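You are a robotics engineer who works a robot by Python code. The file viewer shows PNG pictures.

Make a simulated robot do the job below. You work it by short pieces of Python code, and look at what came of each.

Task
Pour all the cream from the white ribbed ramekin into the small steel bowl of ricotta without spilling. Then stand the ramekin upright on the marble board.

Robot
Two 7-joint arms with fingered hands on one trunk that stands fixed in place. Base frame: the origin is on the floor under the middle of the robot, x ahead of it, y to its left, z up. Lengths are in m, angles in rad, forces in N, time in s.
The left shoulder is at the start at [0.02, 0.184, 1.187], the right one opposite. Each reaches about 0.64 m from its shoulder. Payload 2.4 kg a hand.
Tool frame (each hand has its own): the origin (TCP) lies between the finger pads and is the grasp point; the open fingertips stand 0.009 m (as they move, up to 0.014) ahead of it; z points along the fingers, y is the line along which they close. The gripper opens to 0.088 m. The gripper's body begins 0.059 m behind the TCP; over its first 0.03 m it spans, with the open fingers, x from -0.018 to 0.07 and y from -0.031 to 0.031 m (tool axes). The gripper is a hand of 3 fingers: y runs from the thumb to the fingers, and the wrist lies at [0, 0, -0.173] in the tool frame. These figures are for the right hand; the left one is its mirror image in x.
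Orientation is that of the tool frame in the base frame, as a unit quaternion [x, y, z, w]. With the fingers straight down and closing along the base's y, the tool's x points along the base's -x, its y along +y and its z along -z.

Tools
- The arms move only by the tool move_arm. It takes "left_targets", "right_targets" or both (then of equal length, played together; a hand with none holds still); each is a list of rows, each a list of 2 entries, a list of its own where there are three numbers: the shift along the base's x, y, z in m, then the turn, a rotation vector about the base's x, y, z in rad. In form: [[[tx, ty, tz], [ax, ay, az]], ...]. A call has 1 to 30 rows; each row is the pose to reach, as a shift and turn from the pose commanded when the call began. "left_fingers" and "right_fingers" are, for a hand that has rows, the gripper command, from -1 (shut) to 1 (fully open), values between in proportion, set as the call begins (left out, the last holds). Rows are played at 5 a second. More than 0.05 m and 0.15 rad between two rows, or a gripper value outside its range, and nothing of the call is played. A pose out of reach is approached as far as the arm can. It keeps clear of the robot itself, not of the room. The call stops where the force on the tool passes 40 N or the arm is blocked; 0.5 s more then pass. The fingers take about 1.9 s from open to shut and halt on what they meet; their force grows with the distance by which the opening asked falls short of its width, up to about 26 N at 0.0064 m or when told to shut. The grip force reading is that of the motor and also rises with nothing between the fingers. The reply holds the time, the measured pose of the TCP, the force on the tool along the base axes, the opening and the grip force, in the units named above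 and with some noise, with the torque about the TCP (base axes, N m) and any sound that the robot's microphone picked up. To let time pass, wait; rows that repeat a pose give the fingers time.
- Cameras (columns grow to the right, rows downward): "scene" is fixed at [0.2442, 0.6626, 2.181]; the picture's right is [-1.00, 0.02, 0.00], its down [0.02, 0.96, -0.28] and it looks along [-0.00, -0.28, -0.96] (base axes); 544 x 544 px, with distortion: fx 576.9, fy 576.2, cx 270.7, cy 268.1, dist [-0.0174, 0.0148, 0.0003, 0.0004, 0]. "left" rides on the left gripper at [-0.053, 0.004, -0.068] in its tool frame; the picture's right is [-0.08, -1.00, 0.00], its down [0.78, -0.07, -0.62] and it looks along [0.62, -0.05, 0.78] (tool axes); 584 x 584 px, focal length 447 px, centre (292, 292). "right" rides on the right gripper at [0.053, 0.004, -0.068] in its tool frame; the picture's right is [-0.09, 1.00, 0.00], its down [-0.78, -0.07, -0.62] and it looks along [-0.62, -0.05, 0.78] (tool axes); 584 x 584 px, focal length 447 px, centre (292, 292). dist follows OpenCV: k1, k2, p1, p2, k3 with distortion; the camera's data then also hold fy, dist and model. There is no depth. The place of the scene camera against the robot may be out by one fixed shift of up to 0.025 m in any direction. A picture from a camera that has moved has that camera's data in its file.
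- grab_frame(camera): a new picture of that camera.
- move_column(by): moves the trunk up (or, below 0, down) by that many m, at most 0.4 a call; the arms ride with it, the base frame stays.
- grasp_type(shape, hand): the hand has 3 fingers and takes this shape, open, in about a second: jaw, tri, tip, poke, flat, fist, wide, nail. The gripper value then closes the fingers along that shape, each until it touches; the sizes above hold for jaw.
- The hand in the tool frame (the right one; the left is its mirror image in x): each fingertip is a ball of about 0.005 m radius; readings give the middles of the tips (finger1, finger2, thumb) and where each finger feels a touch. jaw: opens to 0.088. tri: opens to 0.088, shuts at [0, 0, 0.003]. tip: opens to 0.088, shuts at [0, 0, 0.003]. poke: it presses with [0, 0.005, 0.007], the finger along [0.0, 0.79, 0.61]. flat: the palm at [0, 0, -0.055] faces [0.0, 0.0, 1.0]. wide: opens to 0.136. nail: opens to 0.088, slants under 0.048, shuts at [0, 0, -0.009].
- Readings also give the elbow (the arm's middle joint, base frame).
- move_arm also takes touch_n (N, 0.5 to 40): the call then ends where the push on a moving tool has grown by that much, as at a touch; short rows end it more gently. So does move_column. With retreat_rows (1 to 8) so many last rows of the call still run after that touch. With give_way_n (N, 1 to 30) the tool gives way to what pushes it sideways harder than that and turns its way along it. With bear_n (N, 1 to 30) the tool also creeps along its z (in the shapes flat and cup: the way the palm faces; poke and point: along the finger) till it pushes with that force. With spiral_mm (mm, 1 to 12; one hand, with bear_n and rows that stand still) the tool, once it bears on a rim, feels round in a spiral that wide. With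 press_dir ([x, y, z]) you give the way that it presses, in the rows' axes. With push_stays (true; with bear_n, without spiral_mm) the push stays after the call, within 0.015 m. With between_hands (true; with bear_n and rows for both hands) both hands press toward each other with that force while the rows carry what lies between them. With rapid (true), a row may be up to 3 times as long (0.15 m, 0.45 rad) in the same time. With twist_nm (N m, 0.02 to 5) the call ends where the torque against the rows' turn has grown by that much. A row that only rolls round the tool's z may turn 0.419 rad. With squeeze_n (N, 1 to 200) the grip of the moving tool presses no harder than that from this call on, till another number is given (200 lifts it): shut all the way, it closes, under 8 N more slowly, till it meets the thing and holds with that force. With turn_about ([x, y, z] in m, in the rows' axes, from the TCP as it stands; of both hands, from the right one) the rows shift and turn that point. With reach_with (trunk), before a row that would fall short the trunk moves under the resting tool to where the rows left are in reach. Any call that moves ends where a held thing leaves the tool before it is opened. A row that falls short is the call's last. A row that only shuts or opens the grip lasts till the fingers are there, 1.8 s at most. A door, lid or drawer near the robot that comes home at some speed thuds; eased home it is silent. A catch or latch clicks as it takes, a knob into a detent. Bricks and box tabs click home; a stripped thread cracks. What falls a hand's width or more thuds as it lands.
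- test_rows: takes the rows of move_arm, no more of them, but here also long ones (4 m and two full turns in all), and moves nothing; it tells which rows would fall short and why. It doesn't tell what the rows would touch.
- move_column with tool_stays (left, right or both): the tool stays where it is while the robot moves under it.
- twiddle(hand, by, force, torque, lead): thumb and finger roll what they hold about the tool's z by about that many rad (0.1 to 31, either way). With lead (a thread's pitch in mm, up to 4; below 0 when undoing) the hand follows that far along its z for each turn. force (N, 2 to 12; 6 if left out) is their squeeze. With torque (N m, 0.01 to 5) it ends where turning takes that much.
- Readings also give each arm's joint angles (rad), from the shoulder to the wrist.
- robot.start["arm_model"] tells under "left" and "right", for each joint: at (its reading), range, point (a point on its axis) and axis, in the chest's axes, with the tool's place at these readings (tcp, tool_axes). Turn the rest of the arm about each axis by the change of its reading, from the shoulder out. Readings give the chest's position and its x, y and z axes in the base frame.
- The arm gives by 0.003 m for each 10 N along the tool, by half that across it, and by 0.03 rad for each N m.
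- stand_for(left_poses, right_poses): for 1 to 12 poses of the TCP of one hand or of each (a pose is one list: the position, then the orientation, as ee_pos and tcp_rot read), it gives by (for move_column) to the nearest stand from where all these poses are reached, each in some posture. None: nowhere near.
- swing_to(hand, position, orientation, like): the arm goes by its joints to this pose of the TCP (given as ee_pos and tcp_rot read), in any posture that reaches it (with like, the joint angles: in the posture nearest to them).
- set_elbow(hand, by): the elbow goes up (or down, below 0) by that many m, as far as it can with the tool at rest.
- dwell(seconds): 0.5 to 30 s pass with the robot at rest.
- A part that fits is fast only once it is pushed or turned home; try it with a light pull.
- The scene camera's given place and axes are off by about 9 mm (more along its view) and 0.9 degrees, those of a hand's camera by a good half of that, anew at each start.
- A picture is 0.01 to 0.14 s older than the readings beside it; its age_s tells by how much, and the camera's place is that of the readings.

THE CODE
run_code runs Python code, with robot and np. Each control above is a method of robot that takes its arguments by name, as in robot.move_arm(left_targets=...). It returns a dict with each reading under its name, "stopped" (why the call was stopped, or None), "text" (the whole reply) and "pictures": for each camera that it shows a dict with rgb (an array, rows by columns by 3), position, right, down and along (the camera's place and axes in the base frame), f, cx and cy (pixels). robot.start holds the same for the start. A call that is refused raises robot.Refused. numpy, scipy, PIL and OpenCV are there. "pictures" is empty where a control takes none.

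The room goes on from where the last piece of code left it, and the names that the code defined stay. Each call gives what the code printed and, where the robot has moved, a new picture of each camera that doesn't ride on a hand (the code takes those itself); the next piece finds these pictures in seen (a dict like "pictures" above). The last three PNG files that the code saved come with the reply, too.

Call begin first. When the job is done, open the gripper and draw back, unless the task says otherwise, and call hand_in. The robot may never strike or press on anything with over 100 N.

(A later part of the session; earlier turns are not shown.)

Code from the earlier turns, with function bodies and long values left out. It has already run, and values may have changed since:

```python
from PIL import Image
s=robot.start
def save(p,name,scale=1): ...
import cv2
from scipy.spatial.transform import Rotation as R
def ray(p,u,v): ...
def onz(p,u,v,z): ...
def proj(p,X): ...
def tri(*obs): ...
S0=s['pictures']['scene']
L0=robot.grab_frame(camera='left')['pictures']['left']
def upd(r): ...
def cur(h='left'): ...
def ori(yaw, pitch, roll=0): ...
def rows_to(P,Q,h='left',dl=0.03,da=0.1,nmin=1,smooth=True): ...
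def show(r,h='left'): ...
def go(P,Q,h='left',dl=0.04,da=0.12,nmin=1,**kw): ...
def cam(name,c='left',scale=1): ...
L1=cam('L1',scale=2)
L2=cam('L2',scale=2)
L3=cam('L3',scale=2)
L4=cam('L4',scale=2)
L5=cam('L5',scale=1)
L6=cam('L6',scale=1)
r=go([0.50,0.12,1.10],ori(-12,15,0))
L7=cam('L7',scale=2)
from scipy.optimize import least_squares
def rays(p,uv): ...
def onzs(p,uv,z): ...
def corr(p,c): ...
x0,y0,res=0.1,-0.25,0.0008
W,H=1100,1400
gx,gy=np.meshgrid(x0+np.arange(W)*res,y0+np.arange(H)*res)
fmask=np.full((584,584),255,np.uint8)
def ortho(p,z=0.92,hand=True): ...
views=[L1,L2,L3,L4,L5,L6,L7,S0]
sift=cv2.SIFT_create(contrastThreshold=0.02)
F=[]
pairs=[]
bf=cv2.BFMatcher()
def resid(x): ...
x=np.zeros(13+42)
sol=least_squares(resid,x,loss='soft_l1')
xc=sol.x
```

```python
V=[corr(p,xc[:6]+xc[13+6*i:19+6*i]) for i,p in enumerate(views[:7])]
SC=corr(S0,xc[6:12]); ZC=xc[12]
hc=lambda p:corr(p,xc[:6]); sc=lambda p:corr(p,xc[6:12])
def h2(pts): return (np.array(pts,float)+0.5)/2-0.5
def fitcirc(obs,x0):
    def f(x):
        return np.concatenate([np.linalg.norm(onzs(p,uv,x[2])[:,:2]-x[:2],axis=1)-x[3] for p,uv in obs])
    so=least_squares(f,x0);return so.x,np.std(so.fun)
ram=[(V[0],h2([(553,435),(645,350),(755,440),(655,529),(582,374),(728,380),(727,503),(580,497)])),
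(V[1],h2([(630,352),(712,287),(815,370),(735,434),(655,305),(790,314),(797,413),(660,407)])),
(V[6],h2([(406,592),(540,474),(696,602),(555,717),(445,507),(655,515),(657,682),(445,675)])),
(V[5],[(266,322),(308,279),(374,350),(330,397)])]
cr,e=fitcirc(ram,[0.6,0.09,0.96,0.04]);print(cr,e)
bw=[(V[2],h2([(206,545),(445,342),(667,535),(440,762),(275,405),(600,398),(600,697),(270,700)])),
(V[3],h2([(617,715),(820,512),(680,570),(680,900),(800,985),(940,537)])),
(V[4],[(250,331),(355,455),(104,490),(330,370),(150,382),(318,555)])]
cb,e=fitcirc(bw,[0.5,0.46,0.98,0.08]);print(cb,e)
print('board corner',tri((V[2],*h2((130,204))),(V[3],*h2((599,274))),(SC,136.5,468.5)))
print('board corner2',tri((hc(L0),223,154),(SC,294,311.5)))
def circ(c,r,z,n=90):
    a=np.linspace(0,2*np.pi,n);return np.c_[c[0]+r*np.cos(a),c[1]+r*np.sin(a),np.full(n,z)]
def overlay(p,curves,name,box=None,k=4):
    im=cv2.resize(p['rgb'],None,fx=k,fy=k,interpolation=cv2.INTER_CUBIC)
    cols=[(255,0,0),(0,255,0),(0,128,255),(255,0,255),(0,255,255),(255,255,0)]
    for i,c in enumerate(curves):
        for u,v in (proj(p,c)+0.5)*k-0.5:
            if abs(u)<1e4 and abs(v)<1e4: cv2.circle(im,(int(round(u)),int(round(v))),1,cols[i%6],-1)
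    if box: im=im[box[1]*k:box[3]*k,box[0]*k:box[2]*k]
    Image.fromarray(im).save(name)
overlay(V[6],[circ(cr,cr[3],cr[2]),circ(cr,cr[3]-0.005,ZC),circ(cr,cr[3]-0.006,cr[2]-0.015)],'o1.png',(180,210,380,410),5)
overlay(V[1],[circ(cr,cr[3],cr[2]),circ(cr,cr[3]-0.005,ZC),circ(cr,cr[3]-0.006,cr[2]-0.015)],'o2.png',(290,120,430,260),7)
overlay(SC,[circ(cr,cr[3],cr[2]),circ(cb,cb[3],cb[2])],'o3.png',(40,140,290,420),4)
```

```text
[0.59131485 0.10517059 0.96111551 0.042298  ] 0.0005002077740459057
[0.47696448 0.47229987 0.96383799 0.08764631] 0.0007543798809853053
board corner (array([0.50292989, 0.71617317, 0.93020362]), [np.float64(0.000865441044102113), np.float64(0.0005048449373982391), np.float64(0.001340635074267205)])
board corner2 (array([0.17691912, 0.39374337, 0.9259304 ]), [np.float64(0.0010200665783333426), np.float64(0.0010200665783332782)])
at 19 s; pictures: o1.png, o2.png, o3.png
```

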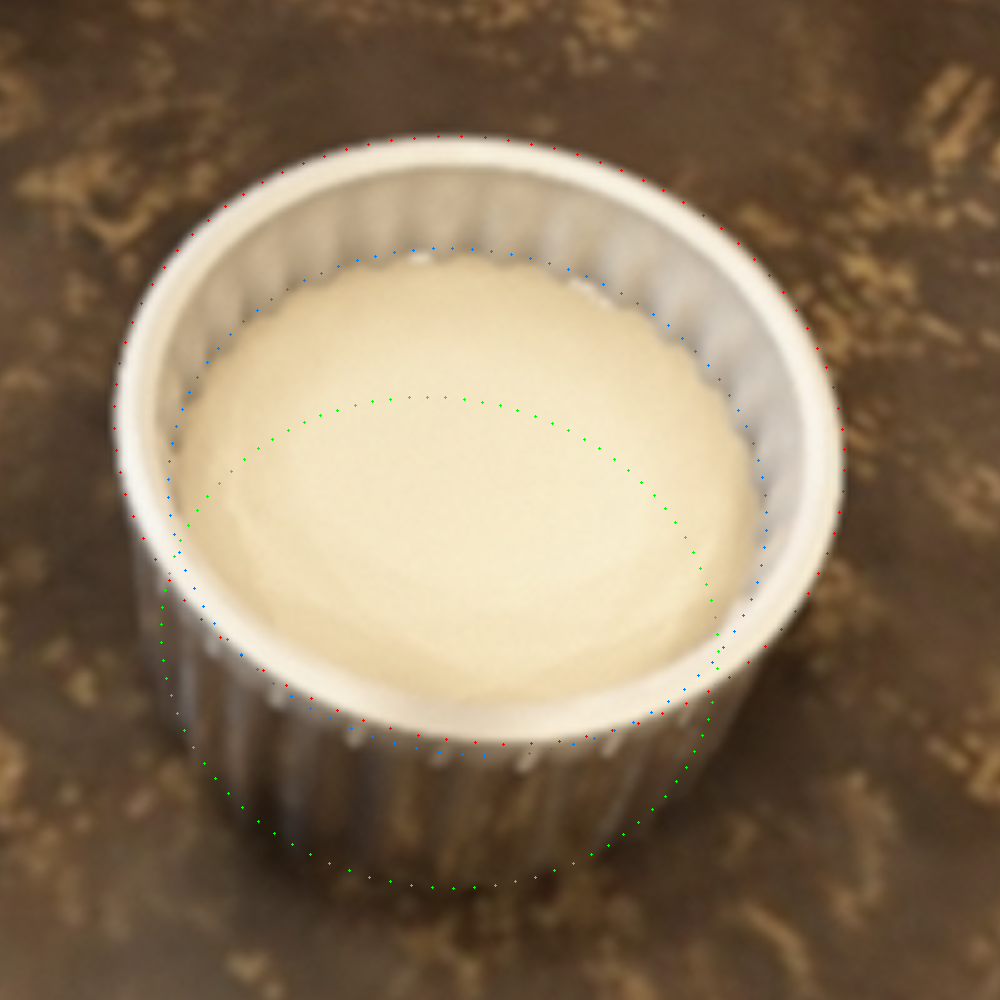

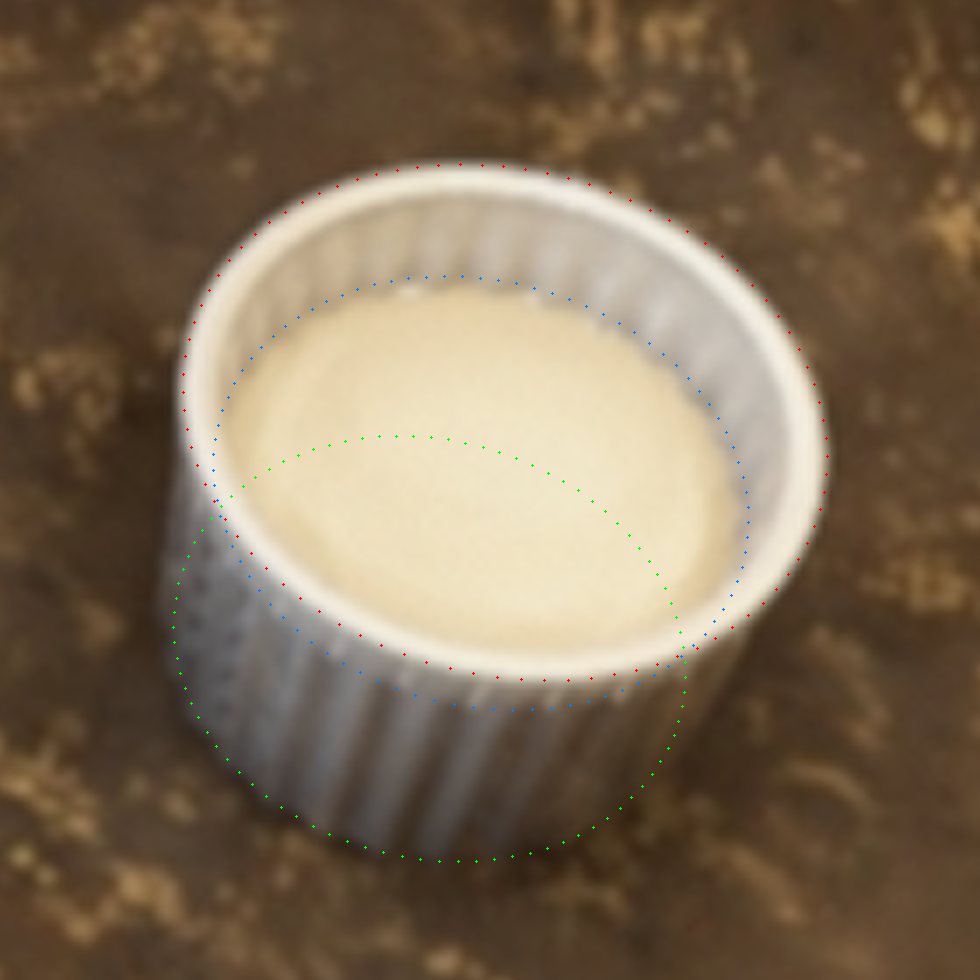

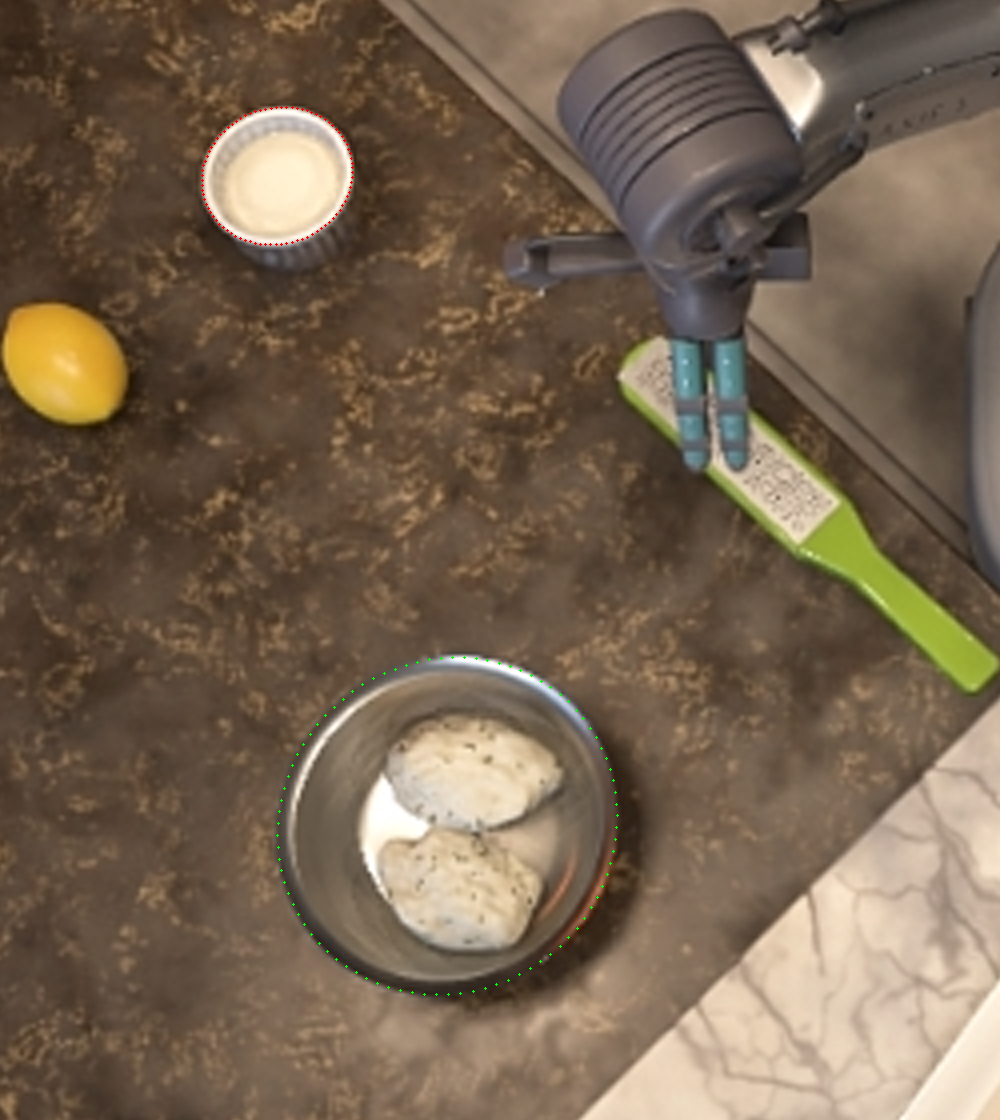

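```python
print('plate corner',tri((V[3],*h2((192,415))),(SC,235,465)))
print('plate corner',tri((hc(L0),99,165),(SC,304,370)))
for z in (0.95,): print([onz(SC,u,v,z).round(3) for u,v in[(304,370),(235,465),(397,441)]])
print('edge',[onz(SC,u,v,ZC).round(3) for u,v in[(105,115),(195,205),(330,322),(430,422)]])
print('grater',[onz(SC,u,v,ZC+0.015).round(3) for u,v in[(197,230),(286,309)]],'lemon',onz(SC,56,231,ZC+0.03))
AM=s['arm_model']
def fk(q,h='left',chest=np.array([0,0,1.186])):
    m=AM[h];T=np.eye(4);pts=[];axs=[]
    for i in range(7):
        p=np.array(m['point'][i]);a=np.array(m['axis'][i]);a=a/np.linalg.norm(a)
        pts.append(T[:3,:3]@p+T[:3,3]+chest);axs.append(T[:3,:3]@a)
        Rm=cv2.Rodrigues(a*(q[i]-m['at'][i]))[0];Ti=np.eye(4);Ti[:3,:3]=Rm;Ti[:3,3]=p-Rm@p;T=T@Ti
    return T[:3,:3]@np.array(m['tcp'])+T[:3,3]+chest, T[:3,:3]@np.array(m['tool_axes']).T,np.array(pts),np.array(axs)
P,M,pts,_=fk(r['left_joint angles']);print(P,R.from_matrix(M).as_quat(),pts[3])
def ik(P,Q,q0,cz,h='left',qn=None,it=80,wn=0.15):
    rg=np.array(AM[h]['range']);q=np.array(q0,float);ch=np.array([0,0,cz]);Qm=Q.as_matrix()
    for k in range(it):
        p,M,pts,ax=fk(q,h,ch)
        e=np.r_[P-p,0.2*R.from_matrix(Qm@M.T).as_rotvec()]
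        J=np.r_[np.cross(ax,p-pts).T,0.2*ax.T]
        Ji=J.T@np.linalg.inv(J@J.T+1e-4*np.eye(6))
        dq=Ji@e
        if qn is not None and k<it-15: dq+=(np.eye(7)-Ji@J)@(qn-q)*wn
        q=np.clip(q+dq*min(1,0.3/np.abs(dq).max()),rg[:,0]+0.02,rg[:,1]-0.02)
        if qn is None and np.linalg.norm(e)<2e-4: break
    return q,np.linalg.norm(e),pts,np.minimum(q-rg[:,0],rg[:,1]-q).min()
rng=np.random.default_rng(0)
rg=np.array(AM['left']['range'])
G=np.array([cr[0],cr[1],0.936])
for cz in(1.12,1.06):
  for k in range(12):
    q,e,pts,mg=ik(G,ori(-8,20),rng.uniform(rg[:,0],rg[:,1])*0.7,cz)
    if e<0.002: print(cz,q.round(2),pts[3].round(3),round(mg,2))
im,_=ortho(SC,0.93,False)
for xx in np.arange(0.1,0.95,0.1): cv2.line(im,(int((xx-x0)/res),0),(int((xx-x0)/res),H),(0,255,255),1)
for yy in np.arange(-0.2,0.9,0.1): cv2.line(im,(0,int((yy-y0)/res)),(W,int((yy-y0)/res)),(0,255,255),1);cv2.putText(im,'%.1f'%yy,(5,int((yy-y0)/res)),0,0.7,(255,0,0),2)
Image.fromarray(im).save('map.png')
```

```text
plate corner (array([0.30475497, 0.71094053, 0.94650406]), [np.float64(0.0020935623334462825), np.float64(0.002093562333446203)])
plate corner (array([0.15922668, 0.52214584, 0.9388107 ]), [np.float64(0.0007881905238981704), np.float64(0.0007881905238983814)])
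[array([0.161, 0.524, 0.95 ]), array([0.303, 0.71 , 0.95 ]), array([-0.024,  0.667,  0.95 ])]
edge [array([ 0.628, -0.1  ,  0.911]), array([0.402, 0.138, 0.911]), array([0.098, 0.415, 0.911]), array([-0.105,  0.63 ,  0.911])]
grater [array([0.394, 0.205, 0.926]), array([0.195, 0.389, 0.926])] lemon [0.70687819 0.21157274 0.94094961]
[0.50261023 0.13682362 1.10260489] [ 0.056826    0.79609826 -0.08192258  0.59689786] [0.20617379 0.09954466 1.31269677]
1.12 [ 0.9   0.13  2.55  0.95  0.06  0.54 -1.07] [0.22  0.201 0.988] 0.02
1.12 [ 1.    0.23  2.23  0.95  0.09  0.53 -0.76] [0.228 0.22  1.005] 0.33
1.12 [1.43 0.3  1.21 0.95 0.11 0.48 0.21] [0.252 0.232 1.079] 0.7
1.12 [ 1.13  0.3   1.91  0.95  0.11  0.52 -0.46] [0.236 0.232 1.027] 0.66
1.12 [1.56 0.23 0.88 0.95 0.1  0.46 0.55] [0.257 0.218 1.102] 0.63
1.06 [ 1.44  0.39  1.52  1.1   0.35  0.6  -0.27] [0.249 0.252 1.029] 0.79
1.06 [1.79 0.24 0.76 1.1  0.31 0.46 0.49] [0.255 0.223 1.094] 0.64
1.06 [ 1.94 -0.22 -0.11  1.1  -0.1   0.39  1.84] [0.247 0.135 1.121] 0.18
1.06 [1.83 0.19 0.64 1.1  0.28 0.44 0.65] [0.255 0.214 1.102] 0.59
1.06 [ 1.94 -0.24 -0.15  1.1  -0.12  0.39  1.91] [0.247 0.13  1.12 ] 0.16
at 19 s; pictures: map.png
```

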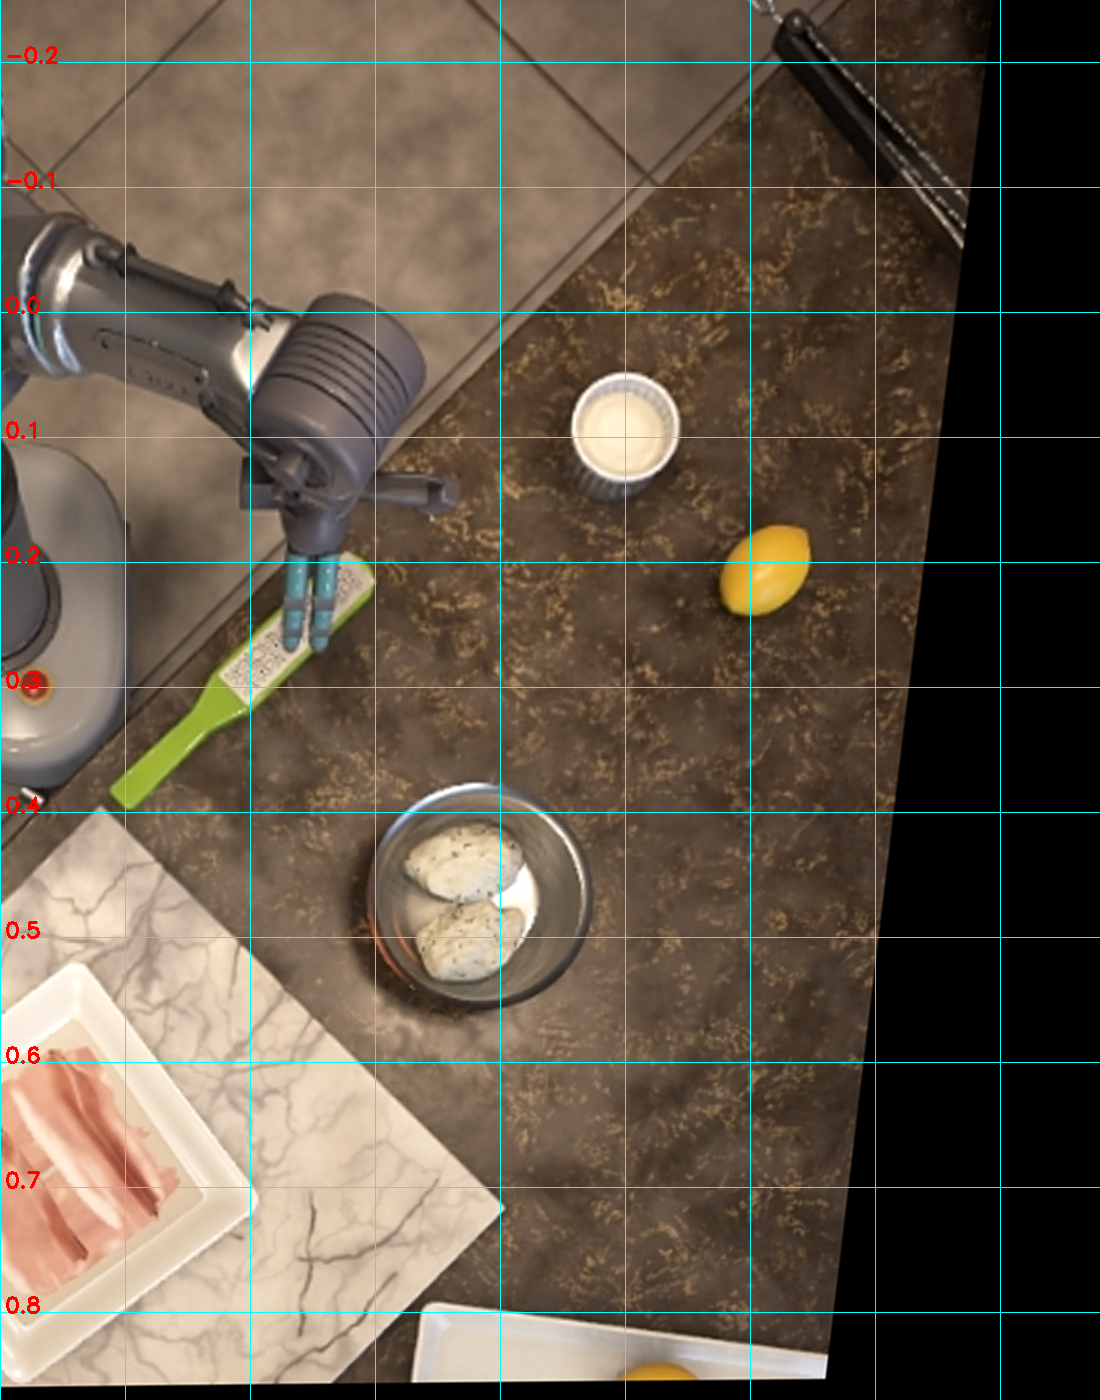

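```python
print('speck',tri((V[2],*h2((478,632))),(V[3],*h2((815,862)))), tri((V[2],*h2((509,627))),(V[3],*h2((858,847)))))
# plane sweep for ricotta height
def patch(p,c,z,hw=0.008,n=21):
    g=np.linspace(-hw,hw,n);a,b=np.meshgrid(g,g)
    uv=proj(p,np.c_[c[0]+a.ravel(),c[1]+b.ravel(),np.full(n*n,z)]).astype(np.float32)
    im=cv2.cvtColor(p['rgb'],cv2.COLOR_RGB2GRAY).astype(np.float32);im=im-cv2.GaussianBlur(im,(0,0),4)
    v=cv2.remap(im,uv[:,0].reshape(n,n),uv[:,1].reshape(n,n),cv2.INTER_LINEAR).ravel();v=v-v.mean();return v/np.linalg.norm(v)
zs=np.arange(0.915,0.99,0.002)
for c in[(0.47,0.44),(0.455,0.44),(0.485,0.44),(0.47,0.455),(0.47,0.5),(0.485,0.5),(0.47,0.485)]:
    scv=[patch(V[2],c,z)@patch(V[4],c,z)+patch(V[2],c,z)@patch(V[3],c,z) for z in zs];print(c,zs[np.argmax(scv)].round(3),round(max(scv),2))
PITCH=20;HG=0.026;RR=0.042;HH=0.050
def pourpose(psi,al,T,lip,PITCH=PITCH):
    a=np.radians(psi+al);e1=np.array([np.cos(a),np.sin(a),0]);e2=np.cross([0,0,1],e1)
    Rt=R.from_rotvec(e2*np.radians(T))
    return lip-Rt.apply(e1*RR+np.array([0,0,HH-HG])),Rt*ori(psi,PITCH),e1
for cz in(1.10,1.16):
 for al in(-45,-55,45,55):
  for psi in(np.arange(10,91,15) if al<0 else np.arange(-30,51,15)):
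    q=np.array([1.6,0.6,1.0,1.1,0.2,0.4,0.4]);Q=[];E=0;MG=9;el=9;wr=9
    for T in np.arange(0,126,12.5):
        a=np.radians(psi+al);e1=np.array([np.cos(a),np.sin(a),0])
        lip=np.r_[cb[:2],0.99+0.04*max(0,np.cos(np.radians(T)))]-0.012*e1
        P,Qr,_=pourpose(psi,al,T,lip)
        q,e,pts,mg=ik(P,Qr,q,cz,it=40);Q.append(q);E=max(E,e);MG=min(MG,mg);el=min(el,pts[3][2]);wr=min(wr,pts[5][2])
    Q=np.array(Q)
    if E<0.002: print(cz,al,psi,'mg %.2f el %.2f wr %.2f'%(MG,el,wr),Q[0].round(1),Q[-1].round(1),'minelb',Q[:,3].min().round(2),np.abs(np.diff(Q,axis=0)).max().round(2))
```

```text
speck (array([0.4570945 , 0.43989409, 0.93029806]), [np.float64(0.007580827299540571), np.float64(0.007580827299540788)]) (array([0.47337809, 0.43522642, 0.9228381 ]), [np.float64(0.003305079669802587), np.float64(0.0033050796698026012)])
(0.47, 0.44) 0.953 1.82
(0.455, 0.44) 0.953 1.91
(0.485, 0.44) 0.953 1.24
(0.47, 0.455) 0.949 1.61
(0.47, 0.5) 0.943 1.91
(0.485, 0.5) 0.945 1.74
(0.47, 0.485) 0.943 1.72
1.1 -55 10 mg 0.31 el 1.09 wr 1.07 [ 2.5  1.3  0.2  1.3  0.6 -0.  -0.3] [ 1.5 -0.1 -1.6  0.7  0.3 -0.8  0.6] minelb 0.73 0.31
1.16 -55 10 mg 0.38 el 1.13 wr 1.07 [ 1.2  1.4  1.6  1.2 -0.5 -0.   0.5] [ 1.5  0.  -1.1  0.6 -0.2 -0.8  0.9] minelb 0.6 1.33
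at 19 s; pictures: none, as the robot has not moved
```

```python
for cz in(1.10,):
 for al in(-45,-55,45,55):
  for psi in(np.arange(30,101,10) if al>0 else np.arange(-30,31,10)):
    q=np.array([1.6,0.6,1.0,1.1,0.2,0.4,0.4]);Q=[];E=0;MG=9;el=9;wr=9
    for T in np.arange(0,126,12.5):
        a=np.radians(psi+al);e1=np.array([np.cos(a),np.sin(a),0])
        lip=np.r_[cb[:2],0.99+0.04*max(0,np.cos(np.radians(T)))]-0.012*e1
        P,Qr,_=pourpose(psi,al,T,lip)
        q,e,pts,mg=ik(P,Qr,q,cz,it=40);Q.append(q);E=max(E,e);MG=min(MG,mg);el=min(el,pts[3][2]);wr=min(wr,pts[5][2])
    Q=np.array(Q)
    if E<0.002: print(cz,al,psi,'mg %.2f el %.2f wr %.2f'%(MG,el,wr),Q[0].round(1),Q[-1].round(1),'minelb',Q[:,3].min().round(2),np.abs(np.diff(Q,axis=0)).max().round(2))
```

```text
1.1 -45 -10 mg 0.62 el 1.10 wr 1.07 [ 1.7  1.3  1.1  0.7  0.  -0.7  0.1] [ 2.   0.3 -0.   0.8 -1.5 -1.   0.9] minelb 0.71 0.34
1.1 -55 -10 mg 0.49 el 1.09 wr 1.07 [ 1.6  1.2  1.1  0.5  0.  -0.8  0.1] [ 2.1  0.2 -0.4  1.2 -1.9 -0.6  1.6] minelb 0.52 0.3
1.1 -55 0 mg 0.30 el 1.12 wr 1.07 [ 2.1  1.3  0.7  1.   0.1 -0.4  0.1] [ 1.8 -0.1 -1.   1.  -0.6 -0.5  1. ] minelb 1.04 0.32
1.1 -55 10 mg 0.31 el 1.09 wr 1.07 [ 2.5  1.3  0.2  1.3  0.6 -0.  -0.3] [ 1.5 -0.1 -1.6  0.7  0.3 -0.8  0.6] minelb 0.73 0.31
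1.1 45 70 mg 0.37 el 1.09 wr 1.07 [1.8 0.6 0.9 0.9 0.8 1.3 0.3] [ 1.5  1.1  1.8  0.6  2.5  1.  -0.3] minelb 0.58 0.27
1.1 55 50 mg 0.04 el 1.09 wr 1.07 [1.9 0.9 0.9 1.4 0.5 1.2 0.3] [ 1.5  1.1  1.7  0.5  2.8  1.  -0.6] minelb 0.46 0.32
1.1 55 60 mg 0.18 el 1.09 wr 1.07 [1.8 0.7 0.9 1.2 0.7 1.3 0.3] [ 1.4  1.3  1.7  0.9  2.7  0.6 -0.4] minelb 0.93 0.36
1.1 55 70 mg 0.53 el 1.09 wr 1.07 [1.7 0.5 0.9 0.8 0.8 1.3 0.2] [ 1.4  1.3  1.7  1.2  2.3  0.3 -0. ] minelb 0.81 0.52
at 19 s; pictures: none, as the robot has not moved
```

```python
r=go([0.50,0.18,1.2],ori(-8,20))
Pp=np.array([0.50,0.15,1.2]);Qp=ori(-8,20)
q,e,pts,mg=ik(Pp,Qp,[1.9,0.6,0.9,1.5,0.2,0.4,0.4],1.187,qn=np.array([1.9,0.6,0.9,1.5,0.2,0.4,0.4]));print(q.round(2),e,pts[3],mg)
r=upd(robot.swing_to(hand='left',position=Pp.tolist(),orientation=Qp.as_quat().tolist(),like=q.tolist()));show(r)
r=upd(robot.grasp_type(shape='wide',hand='left'));show(r);print(r['left_fingertips'])
for f in(0.6,0.3,0.15):
    r=upd(robot.move_arm(left_targets=[[[0,0,0],[0,0,0]]]*3,left_fingers=f));print(f,r['left_width'],r['left_fingertips'])
Lx=cam('Lx')
```

```text
t 20.6 stop None pos [0.4985, 0.1789, 1.2025] q [0.057, 0.816, -0.042, 0.574] F [-0.3, 0.5, 0.7] T [-0.02, 0.01, -0.01] w 0.0882 g 0.1 
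  J [2.641, -0.141, -0.195, 1.808, 2.485, -0.511, -0.846] elb [0.1576, 0.1563, 1.3822] chest [-0.0001, -0.0002, 1.1874]
[2.41 0.59 0.69 1.8  0.68 0.59 0.19] 2.744966158728675e-16 [0.17326909 0.30332376 1.32931643] 0.5531944489825218
t 23.0 stop None pos [0.5, 0.1502, 1.1995] q [0.056, 0.817, -0.042, 0.573] F [-0.1, 0.4, 0.3] T [0.03, -0.01, 0.0] w 0.0882 g 0.0 
  J [2.435, 0.574, 0.661, 1.803, 0.672, 0.571, 0.225] elb [0.174, 0.2999, 1.3324] chest [-0.0001, -0.0003, 1.1875]
t 23.9 stop None pos [0.5, 0.15, 1.1994] q [0.056, 0.817, -0.042, 0.572] F [-0.4, -0.3, 0.4] T [0.0, 0.01, 0.02] w 0.1353 g 0.0 
  J [2.436, 0.572, 0.661, 1.801, 0.674, 0.569, 0.223] elb [0.1712, 0.2967, 1.3305] chest [-0.0001, -0.0002, 1.1875]
[[-0.0079, 0.0724, -0.0139], [0.008, 0.072, -0.0128], [0.0006, -0.0725, -0.014]]
0.6 0.109 [[-0.0084, 0.0588, -0.0025], [0.0076, 0.0592, -0.0027], [0.0, -0.0606, -0.0042]]
0.3 0.0878 [[-0.008, 0.05, 0.0036], [0.0077, 0.0489, 0.0037], [0.0, -0.05, 0.0031]]
0.15 0.0751 [[-0.0078, 0.0448, 0.0039], [0.008, 0.0445, 0.0038], [0.0, -0.0451, 0.0027]]
at 28 s; pictures: scene, Lx.png
```

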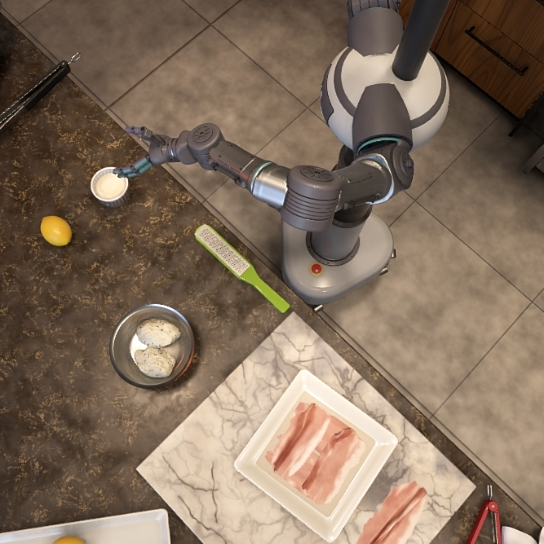

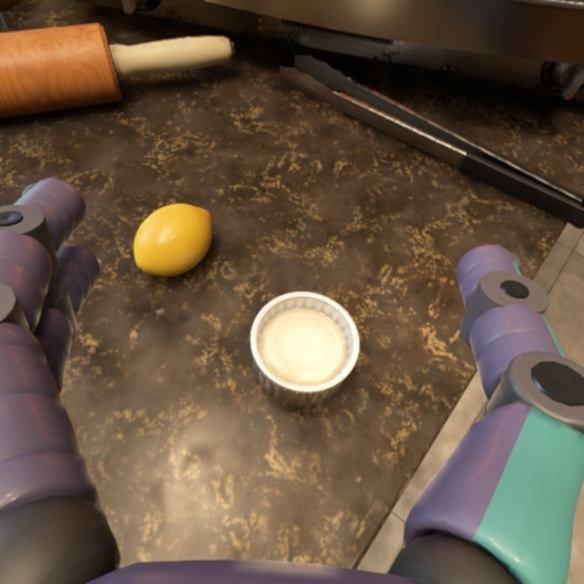

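```python
r=upd(robot.move_arm(left_targets=[[[0,0,0],[0,0,0]]]*3,left_fingers=0.6))
r=upd(robot.move_column(by=-0.08));show(r);show(r,'right')
rows=rows_to([0.42,-0.13,1.02],ori(62,52),'right',0.04,0.12)
print(robot.test_rows(right_targets=rows)['text'])
```

```text
t 31.6 stop None pos [0.5003, 0.1507, 1.1203] q [0.055, 0.817, -0.041, 0.572] F [0.9, -0.4, -0.7] T [-0.01, -0.03, -0.01] w 0.1097 g 0.1 
  J [2.426, 0.581, 0.677, 1.801, 0.679, 0.578, 0.208] elb [0.1753, 0.301, 1.2498] chest [0.0005, 0.0014, 1.1069]
t 31.6 stop None pos [0.2927, -0.2551, 1.1318] q [0.0, 1.0, 0.001, 0.001] F [-0.5, 0.3, -0.1] T [0.03, 0.01, 0.01] w 0.0881 g 0.1 
  J [2.733, 0.881, 0.806, 1.691, -0.906, -1.735, -0.981] elb [0.1006, -0.3563, 1.2542] chest [0.0005, 0.0014, 1.1069]
every row is in reach
right fingertips at the last pose, as now bent (base frame): [[0.375, -0.109, 1.012], [0.381, -0.098, 1.022], [0.465, -0.151, 1.018]]
at 32 s; pictures: scene
```

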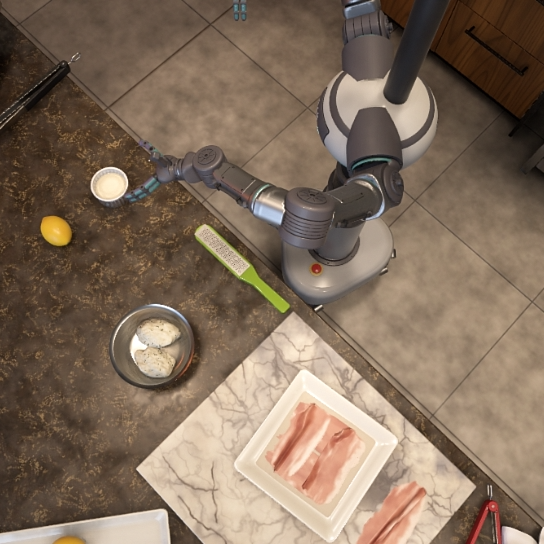

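```python
r=go([0.43,-0.10,1.03],ori(68,52),'right')
AL=-55
def lipf(T,psi,dz=0):
    a=np.radians(psi+AL);e1=np.array([np.cos(a),np.sin(a),0])
    return np.r_[cb[:2],0.982+HH*max(0,np.cos(np.radians(T)))+dz]-0.012*e1
def psif(T): return 0.0
P,Q,_=pourpose(0,AL,0,lipf(0,0,0.04));print(P)
r=go(P,Q,left_fingers=0.2)
def path_rows(poses,h='left'):
    p0,q0=cur(h);return [[(np.array(P)-p0).tolist(),(Q*q0.inv()).as_rotvec().tolist()] for P,Q in poses]
poses=[pourpose(psif(T),AL,T,lipf(T,psif(T),0.04))[:2] for T in np.arange(5,131,5)]
print(robot.test_rows(left_targets=path_rows(poses))['text'])
R1=cam('R1','right');Lx=cam('Lx')
```

```text
t 35.2 stop None pos [0.4299, -0.099, 1.0289] q [-0.527, 0.784, 0.18, 0.272] F [-0.8, -0.4, 0.4] T [0.0, 0.0, 0.03] w 0.0881 g 0.0 
  J [1.988, 0.709, 1.166, 1.489, -0.88, -0.904, -2.197] elb [0.2053, -0.3222, 1.1788] chest [0.0007, 0.0013, 1.1068]
[0.44599136 0.51653408 1.048     ]
t 38.5 stop None pos [0.445, 0.5158, 1.0493] q [0.002, 0.82, 0.0, 0.573] F [0.1, -0.7, -0.2] T [0.02, 0.02, 0.03] w 0.082 g 0.1 
  J [2.475, 1.152, 0.072, 1.058, 0.532, -0.443, -0.065] elb [0.1042, 0.4039, 1.1691] chest [0.0006, 0.0015, 1.1068]
every row is in reach
left fingertips at the last pose, as now bent (base frame): [[0.517, 0.473, 1.091], [0.508, 0.478, 1.103], [0.44, 0.484, 1.039]]
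at 39 s; pictures: scene, R1.png, Lx.png
```

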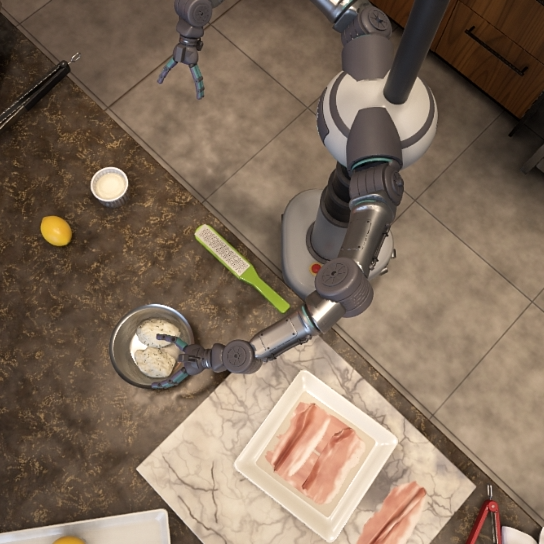

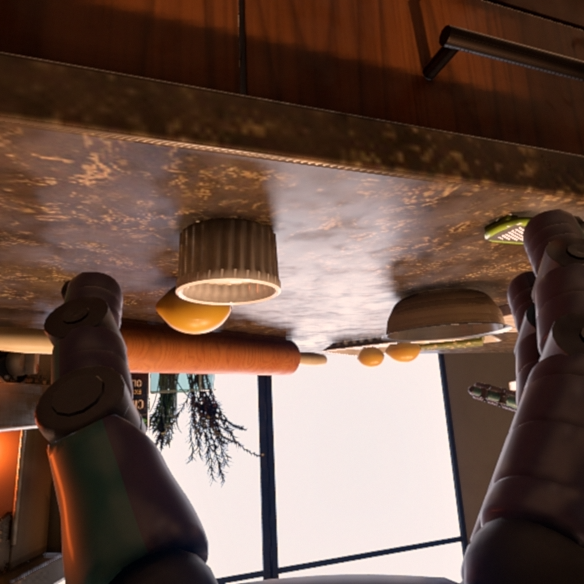

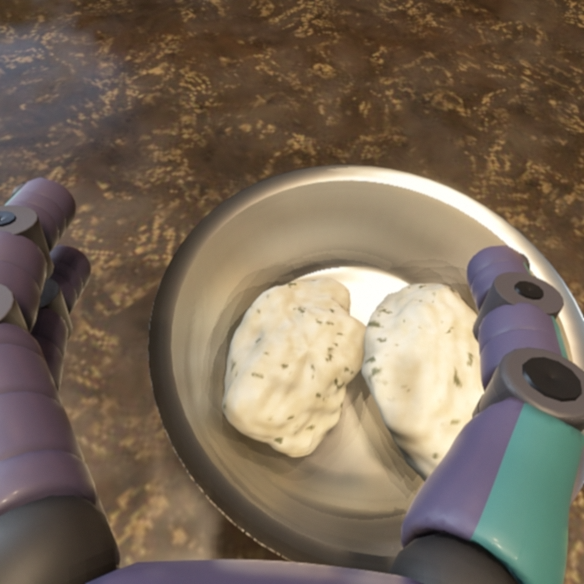

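```python
for T in(0,30,60,90,110,130):
    P,Q,_=pourpose(0,AL,T,lipf(T,0));print(T,'tcp',P.round(3),'cam',(P+Q.apply([-0.075,0,-0.068])).round(3),'wrist',(P+Q.apply([0,0,-0.173])).round(3),'thumb',(P+Q.apply([0,-0.055,-0.01])).round(3))
for a,b in((0,45),(45,90),(90,125)):
    poses=[pourpose(0,AL,T,lipf(T,0,0.04))[:2] for T in np.arange(a+5,b+1,5)]
    r=upd(robot.move_arm(left_targets=path_rows(poses)));show(r);print(poses[-1][0].round(4),np.degrees((cur()[1]*poses[-1][1].inv()).magnitude()))
def camR(name,scale=2):
    p=robot.grab_frame(camera='right')['pictures']['right'];Image.fromarray(p['rgb'][::-1,::-1]).resize((584*scale,)*2,Image.LANCZOS).save(name+'.png');return p
R1=camR('R1');Lx=cam('Lx')
```

```text
0 tcp [0.446 0.517 1.008] cam [0.408 0.517 1.102] wrist [0.283 0.517 1.067] thumb [0.437 0.462 1.011]
30 tcp [0.442 0.522 1.026] cam [0.433 0.481 1.118] wrist [0.304 0.487 1.123] thumb [0.431 0.47  1.009]
60 tcp [0.446 0.516 1.031] cam [0.461 0.441 1.097] wrist [0.34  0.436 1.142] thumb [0.427 0.475 0.999]
90 tcp [0.456 0.502 1.024] cam [0.484 0.407 1.046] wrist [0.381 0.377 1.117] thumb [0.426 0.476 0.984]
110 tcp [0.465 0.489 1.03 ] cam [0.495 0.393 1.018] wrist [0.406 0.341 1.097] thumb [0.427 0.475 0.991]
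130 tcp [0.475 0.475 1.03 ] cam [0.499 0.387 0.986] wrist [0.426 0.312 1.063] thumb [0.43  0.471 0.997]
t 40.8 stop None pos [0.4432, 0.5218, 1.07] q [0.181, 0.882, 0.258, 0.351] F [0.4, -0.4, -0.3] T [0.02, 0.03, 0.0] w 0.082 g 0.1 
  J [2.494, 0.637, -0.41, 1.126, 0.325, -0.319, 0.094] elb [0.1501, 0.3321, 1.2407] chest [0.0005, 0.0016, 1.1068]
[0.4433 0.5204 1.0701] 0.232944370020017
t 43.1 stop None pos [0.4572, 0.5012, 1.0634] q [0.33, 0.813, 0.473, 0.075] F [0.5, 0.8, -0.3] T [0.01, 0.0, -0.03] w 0.082 g 0.1 
  J [2.112, 0.075, -0.862, 1.175, 0.237, -0.255, 0.326] elb [0.2313, 0.2227, 1.2141] chest [0.0005, 0.0015, 1.1068]
[0.4563 0.5018 1.064 ] 0.38076469303994476
t 45.2 stop None pos [0.4712, 0.479, 1.0708] q [0.418, 0.668, 0.596, -0.155] F [-0.2, 0.0, -0.1] T [0.03, -0.02, -0.05] w 0.082 g 0.0 
  J [1.71, -0.173, -1.323, 1.07, 0.089, -0.41, 0.511] elb [0.2578, 0.1685, 1.1328] chest [0.0007, 0.0014, 1.1068]
[0.4726 0.4785 1.0702] 0.4579174881153805
at 45 s; pictures: scene, R1.png, Lx.png
```

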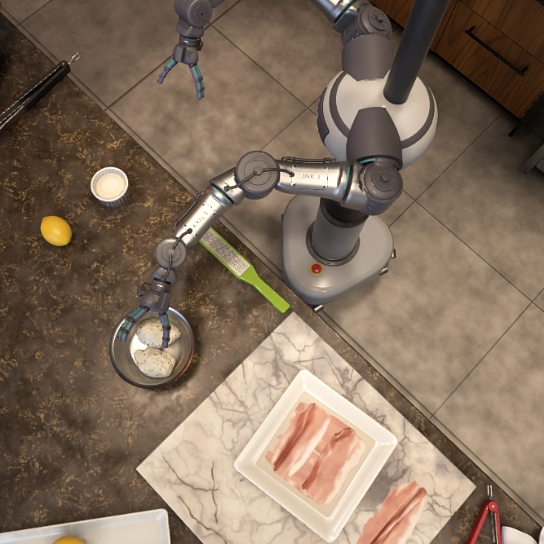

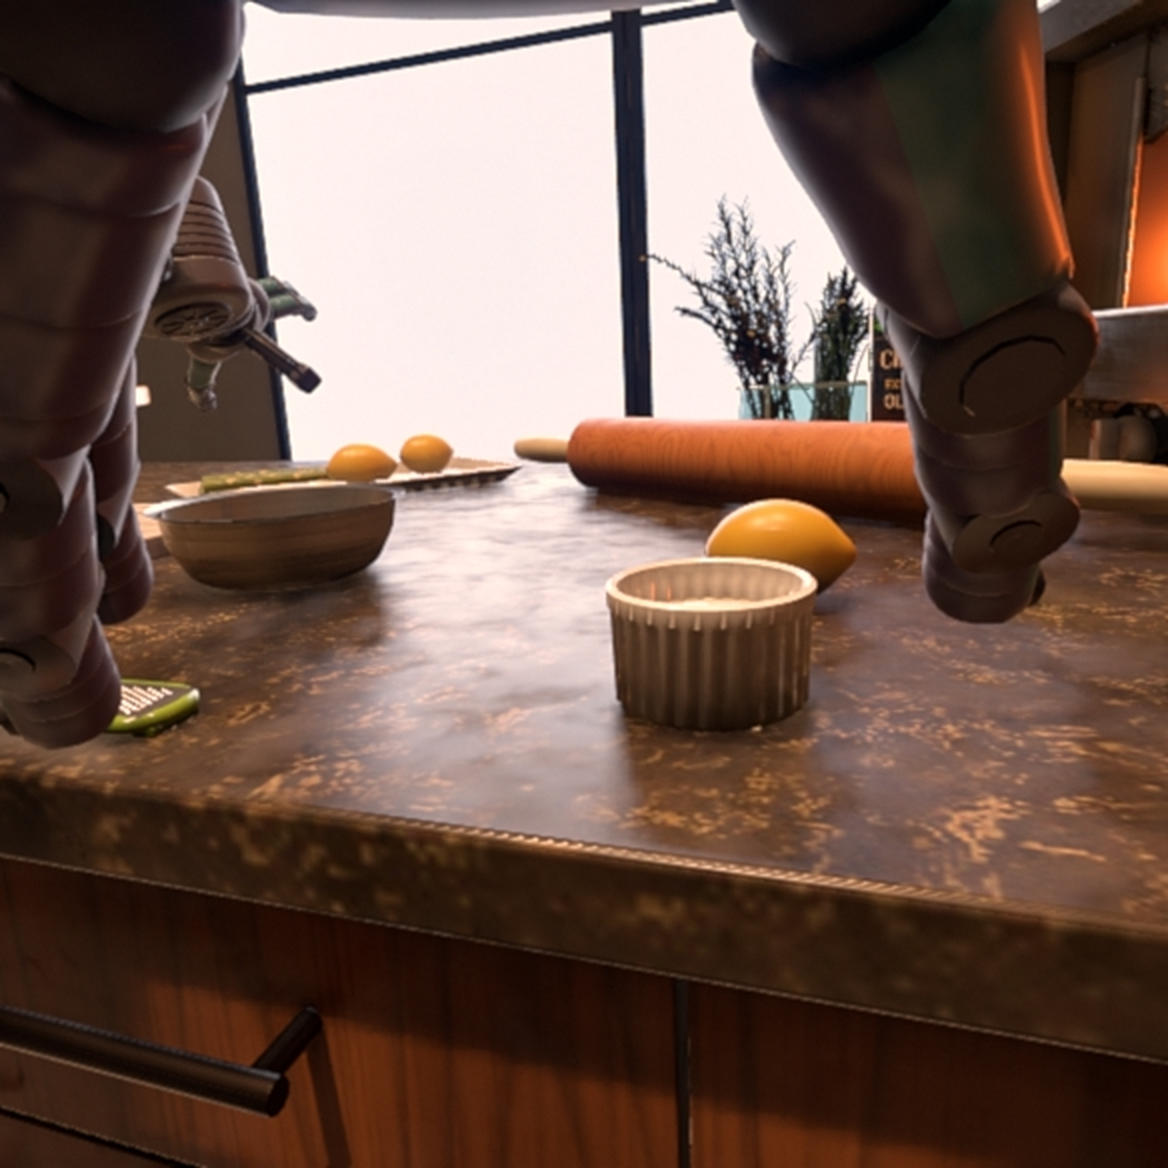

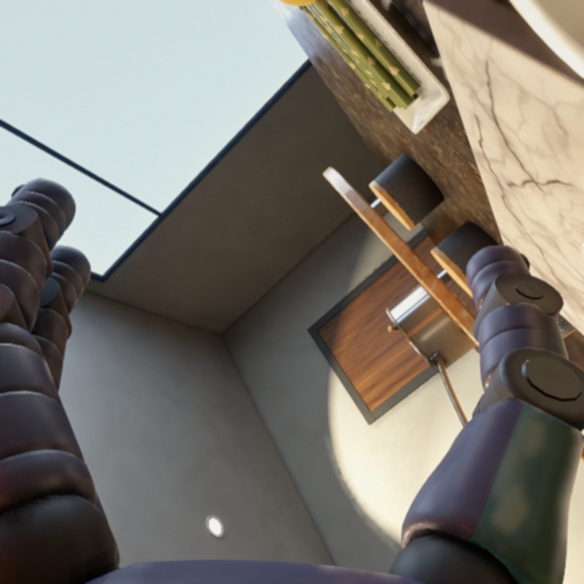

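```python
poses=[pourpose(0,AL,T,lipf(T,0,0.04))[:2] for T in np.arange(120,-1,-5)]
r=upd(robot.move_arm(left_targets=path_rows(poses)));show(r)
PSI0=-8
QG=ori(PSI0,PITCH);hd=np.array([np.cos(np.radians(PSI0)),np.sin(np.radians(PSI0)),0])
G=np.array([cr[0],cr[1],ZC+HG])
r=go(G-0.075*hd+[0,0,0.10],QG,left_fingers=0.6)
r=go(G-0.07*hd+[0,0,0.03],QG,dl=0.025)
L8=cam('L8');R1=camR('R1')
overlay(hc(L8),[circ(cr,cr[3],cr[2]),circ(cr,cr[3]-0.003,ZC)],'o1.png',None,2)
```

```text
t 50.6 stop None pos [0.447, 0.516, 1.0462] q [0.0, 0.82, -0.002, 0.573] F [-0.7, 0.4, 0.0] T [0.02, 0.02, 0.02] w 0.082 g 0.0 
  J [2.447, 1.162, 0.112, 1.051, 0.504, -0.433, -0.047] elb [0.1024, 0.4013, 1.1639] chest [0.0006, 0.0015, 1.1068]
t 54.1 stop None pos [0.5157, 0.1169, 1.0377] q [0.057, 0.817, -0.039, 0.572] F [0.2, 0.2, -0.4] T [0.03, 0.01, 0.01] w 0.1084 g 0.0 
  J [2.002, 0.565, 0.93, 1.731, 0.396, 0.78, 0.264] elb [0.221, 0.2949, 1.1812] chest [-0.0009, -0.0006, 1.1067]
t 55.6 stop None pos [0.5219, 0.1141, 0.9685] q [0.057, 0.817, -0.039, 0.573] F [0.9, -0.7, -0.5] T [0.01, 0.0, 0.02] w 0.1084 g 0.1 
  J [1.772, 0.524, 0.942, 1.634, 0.15, 0.806, 0.408] elb [0.2347, 0.2851, 1.1349] chest [-0.0009, -0.0006, 1.1067]
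at 56 s; pictures: scene, L8.png, R1.png, o1.png
```

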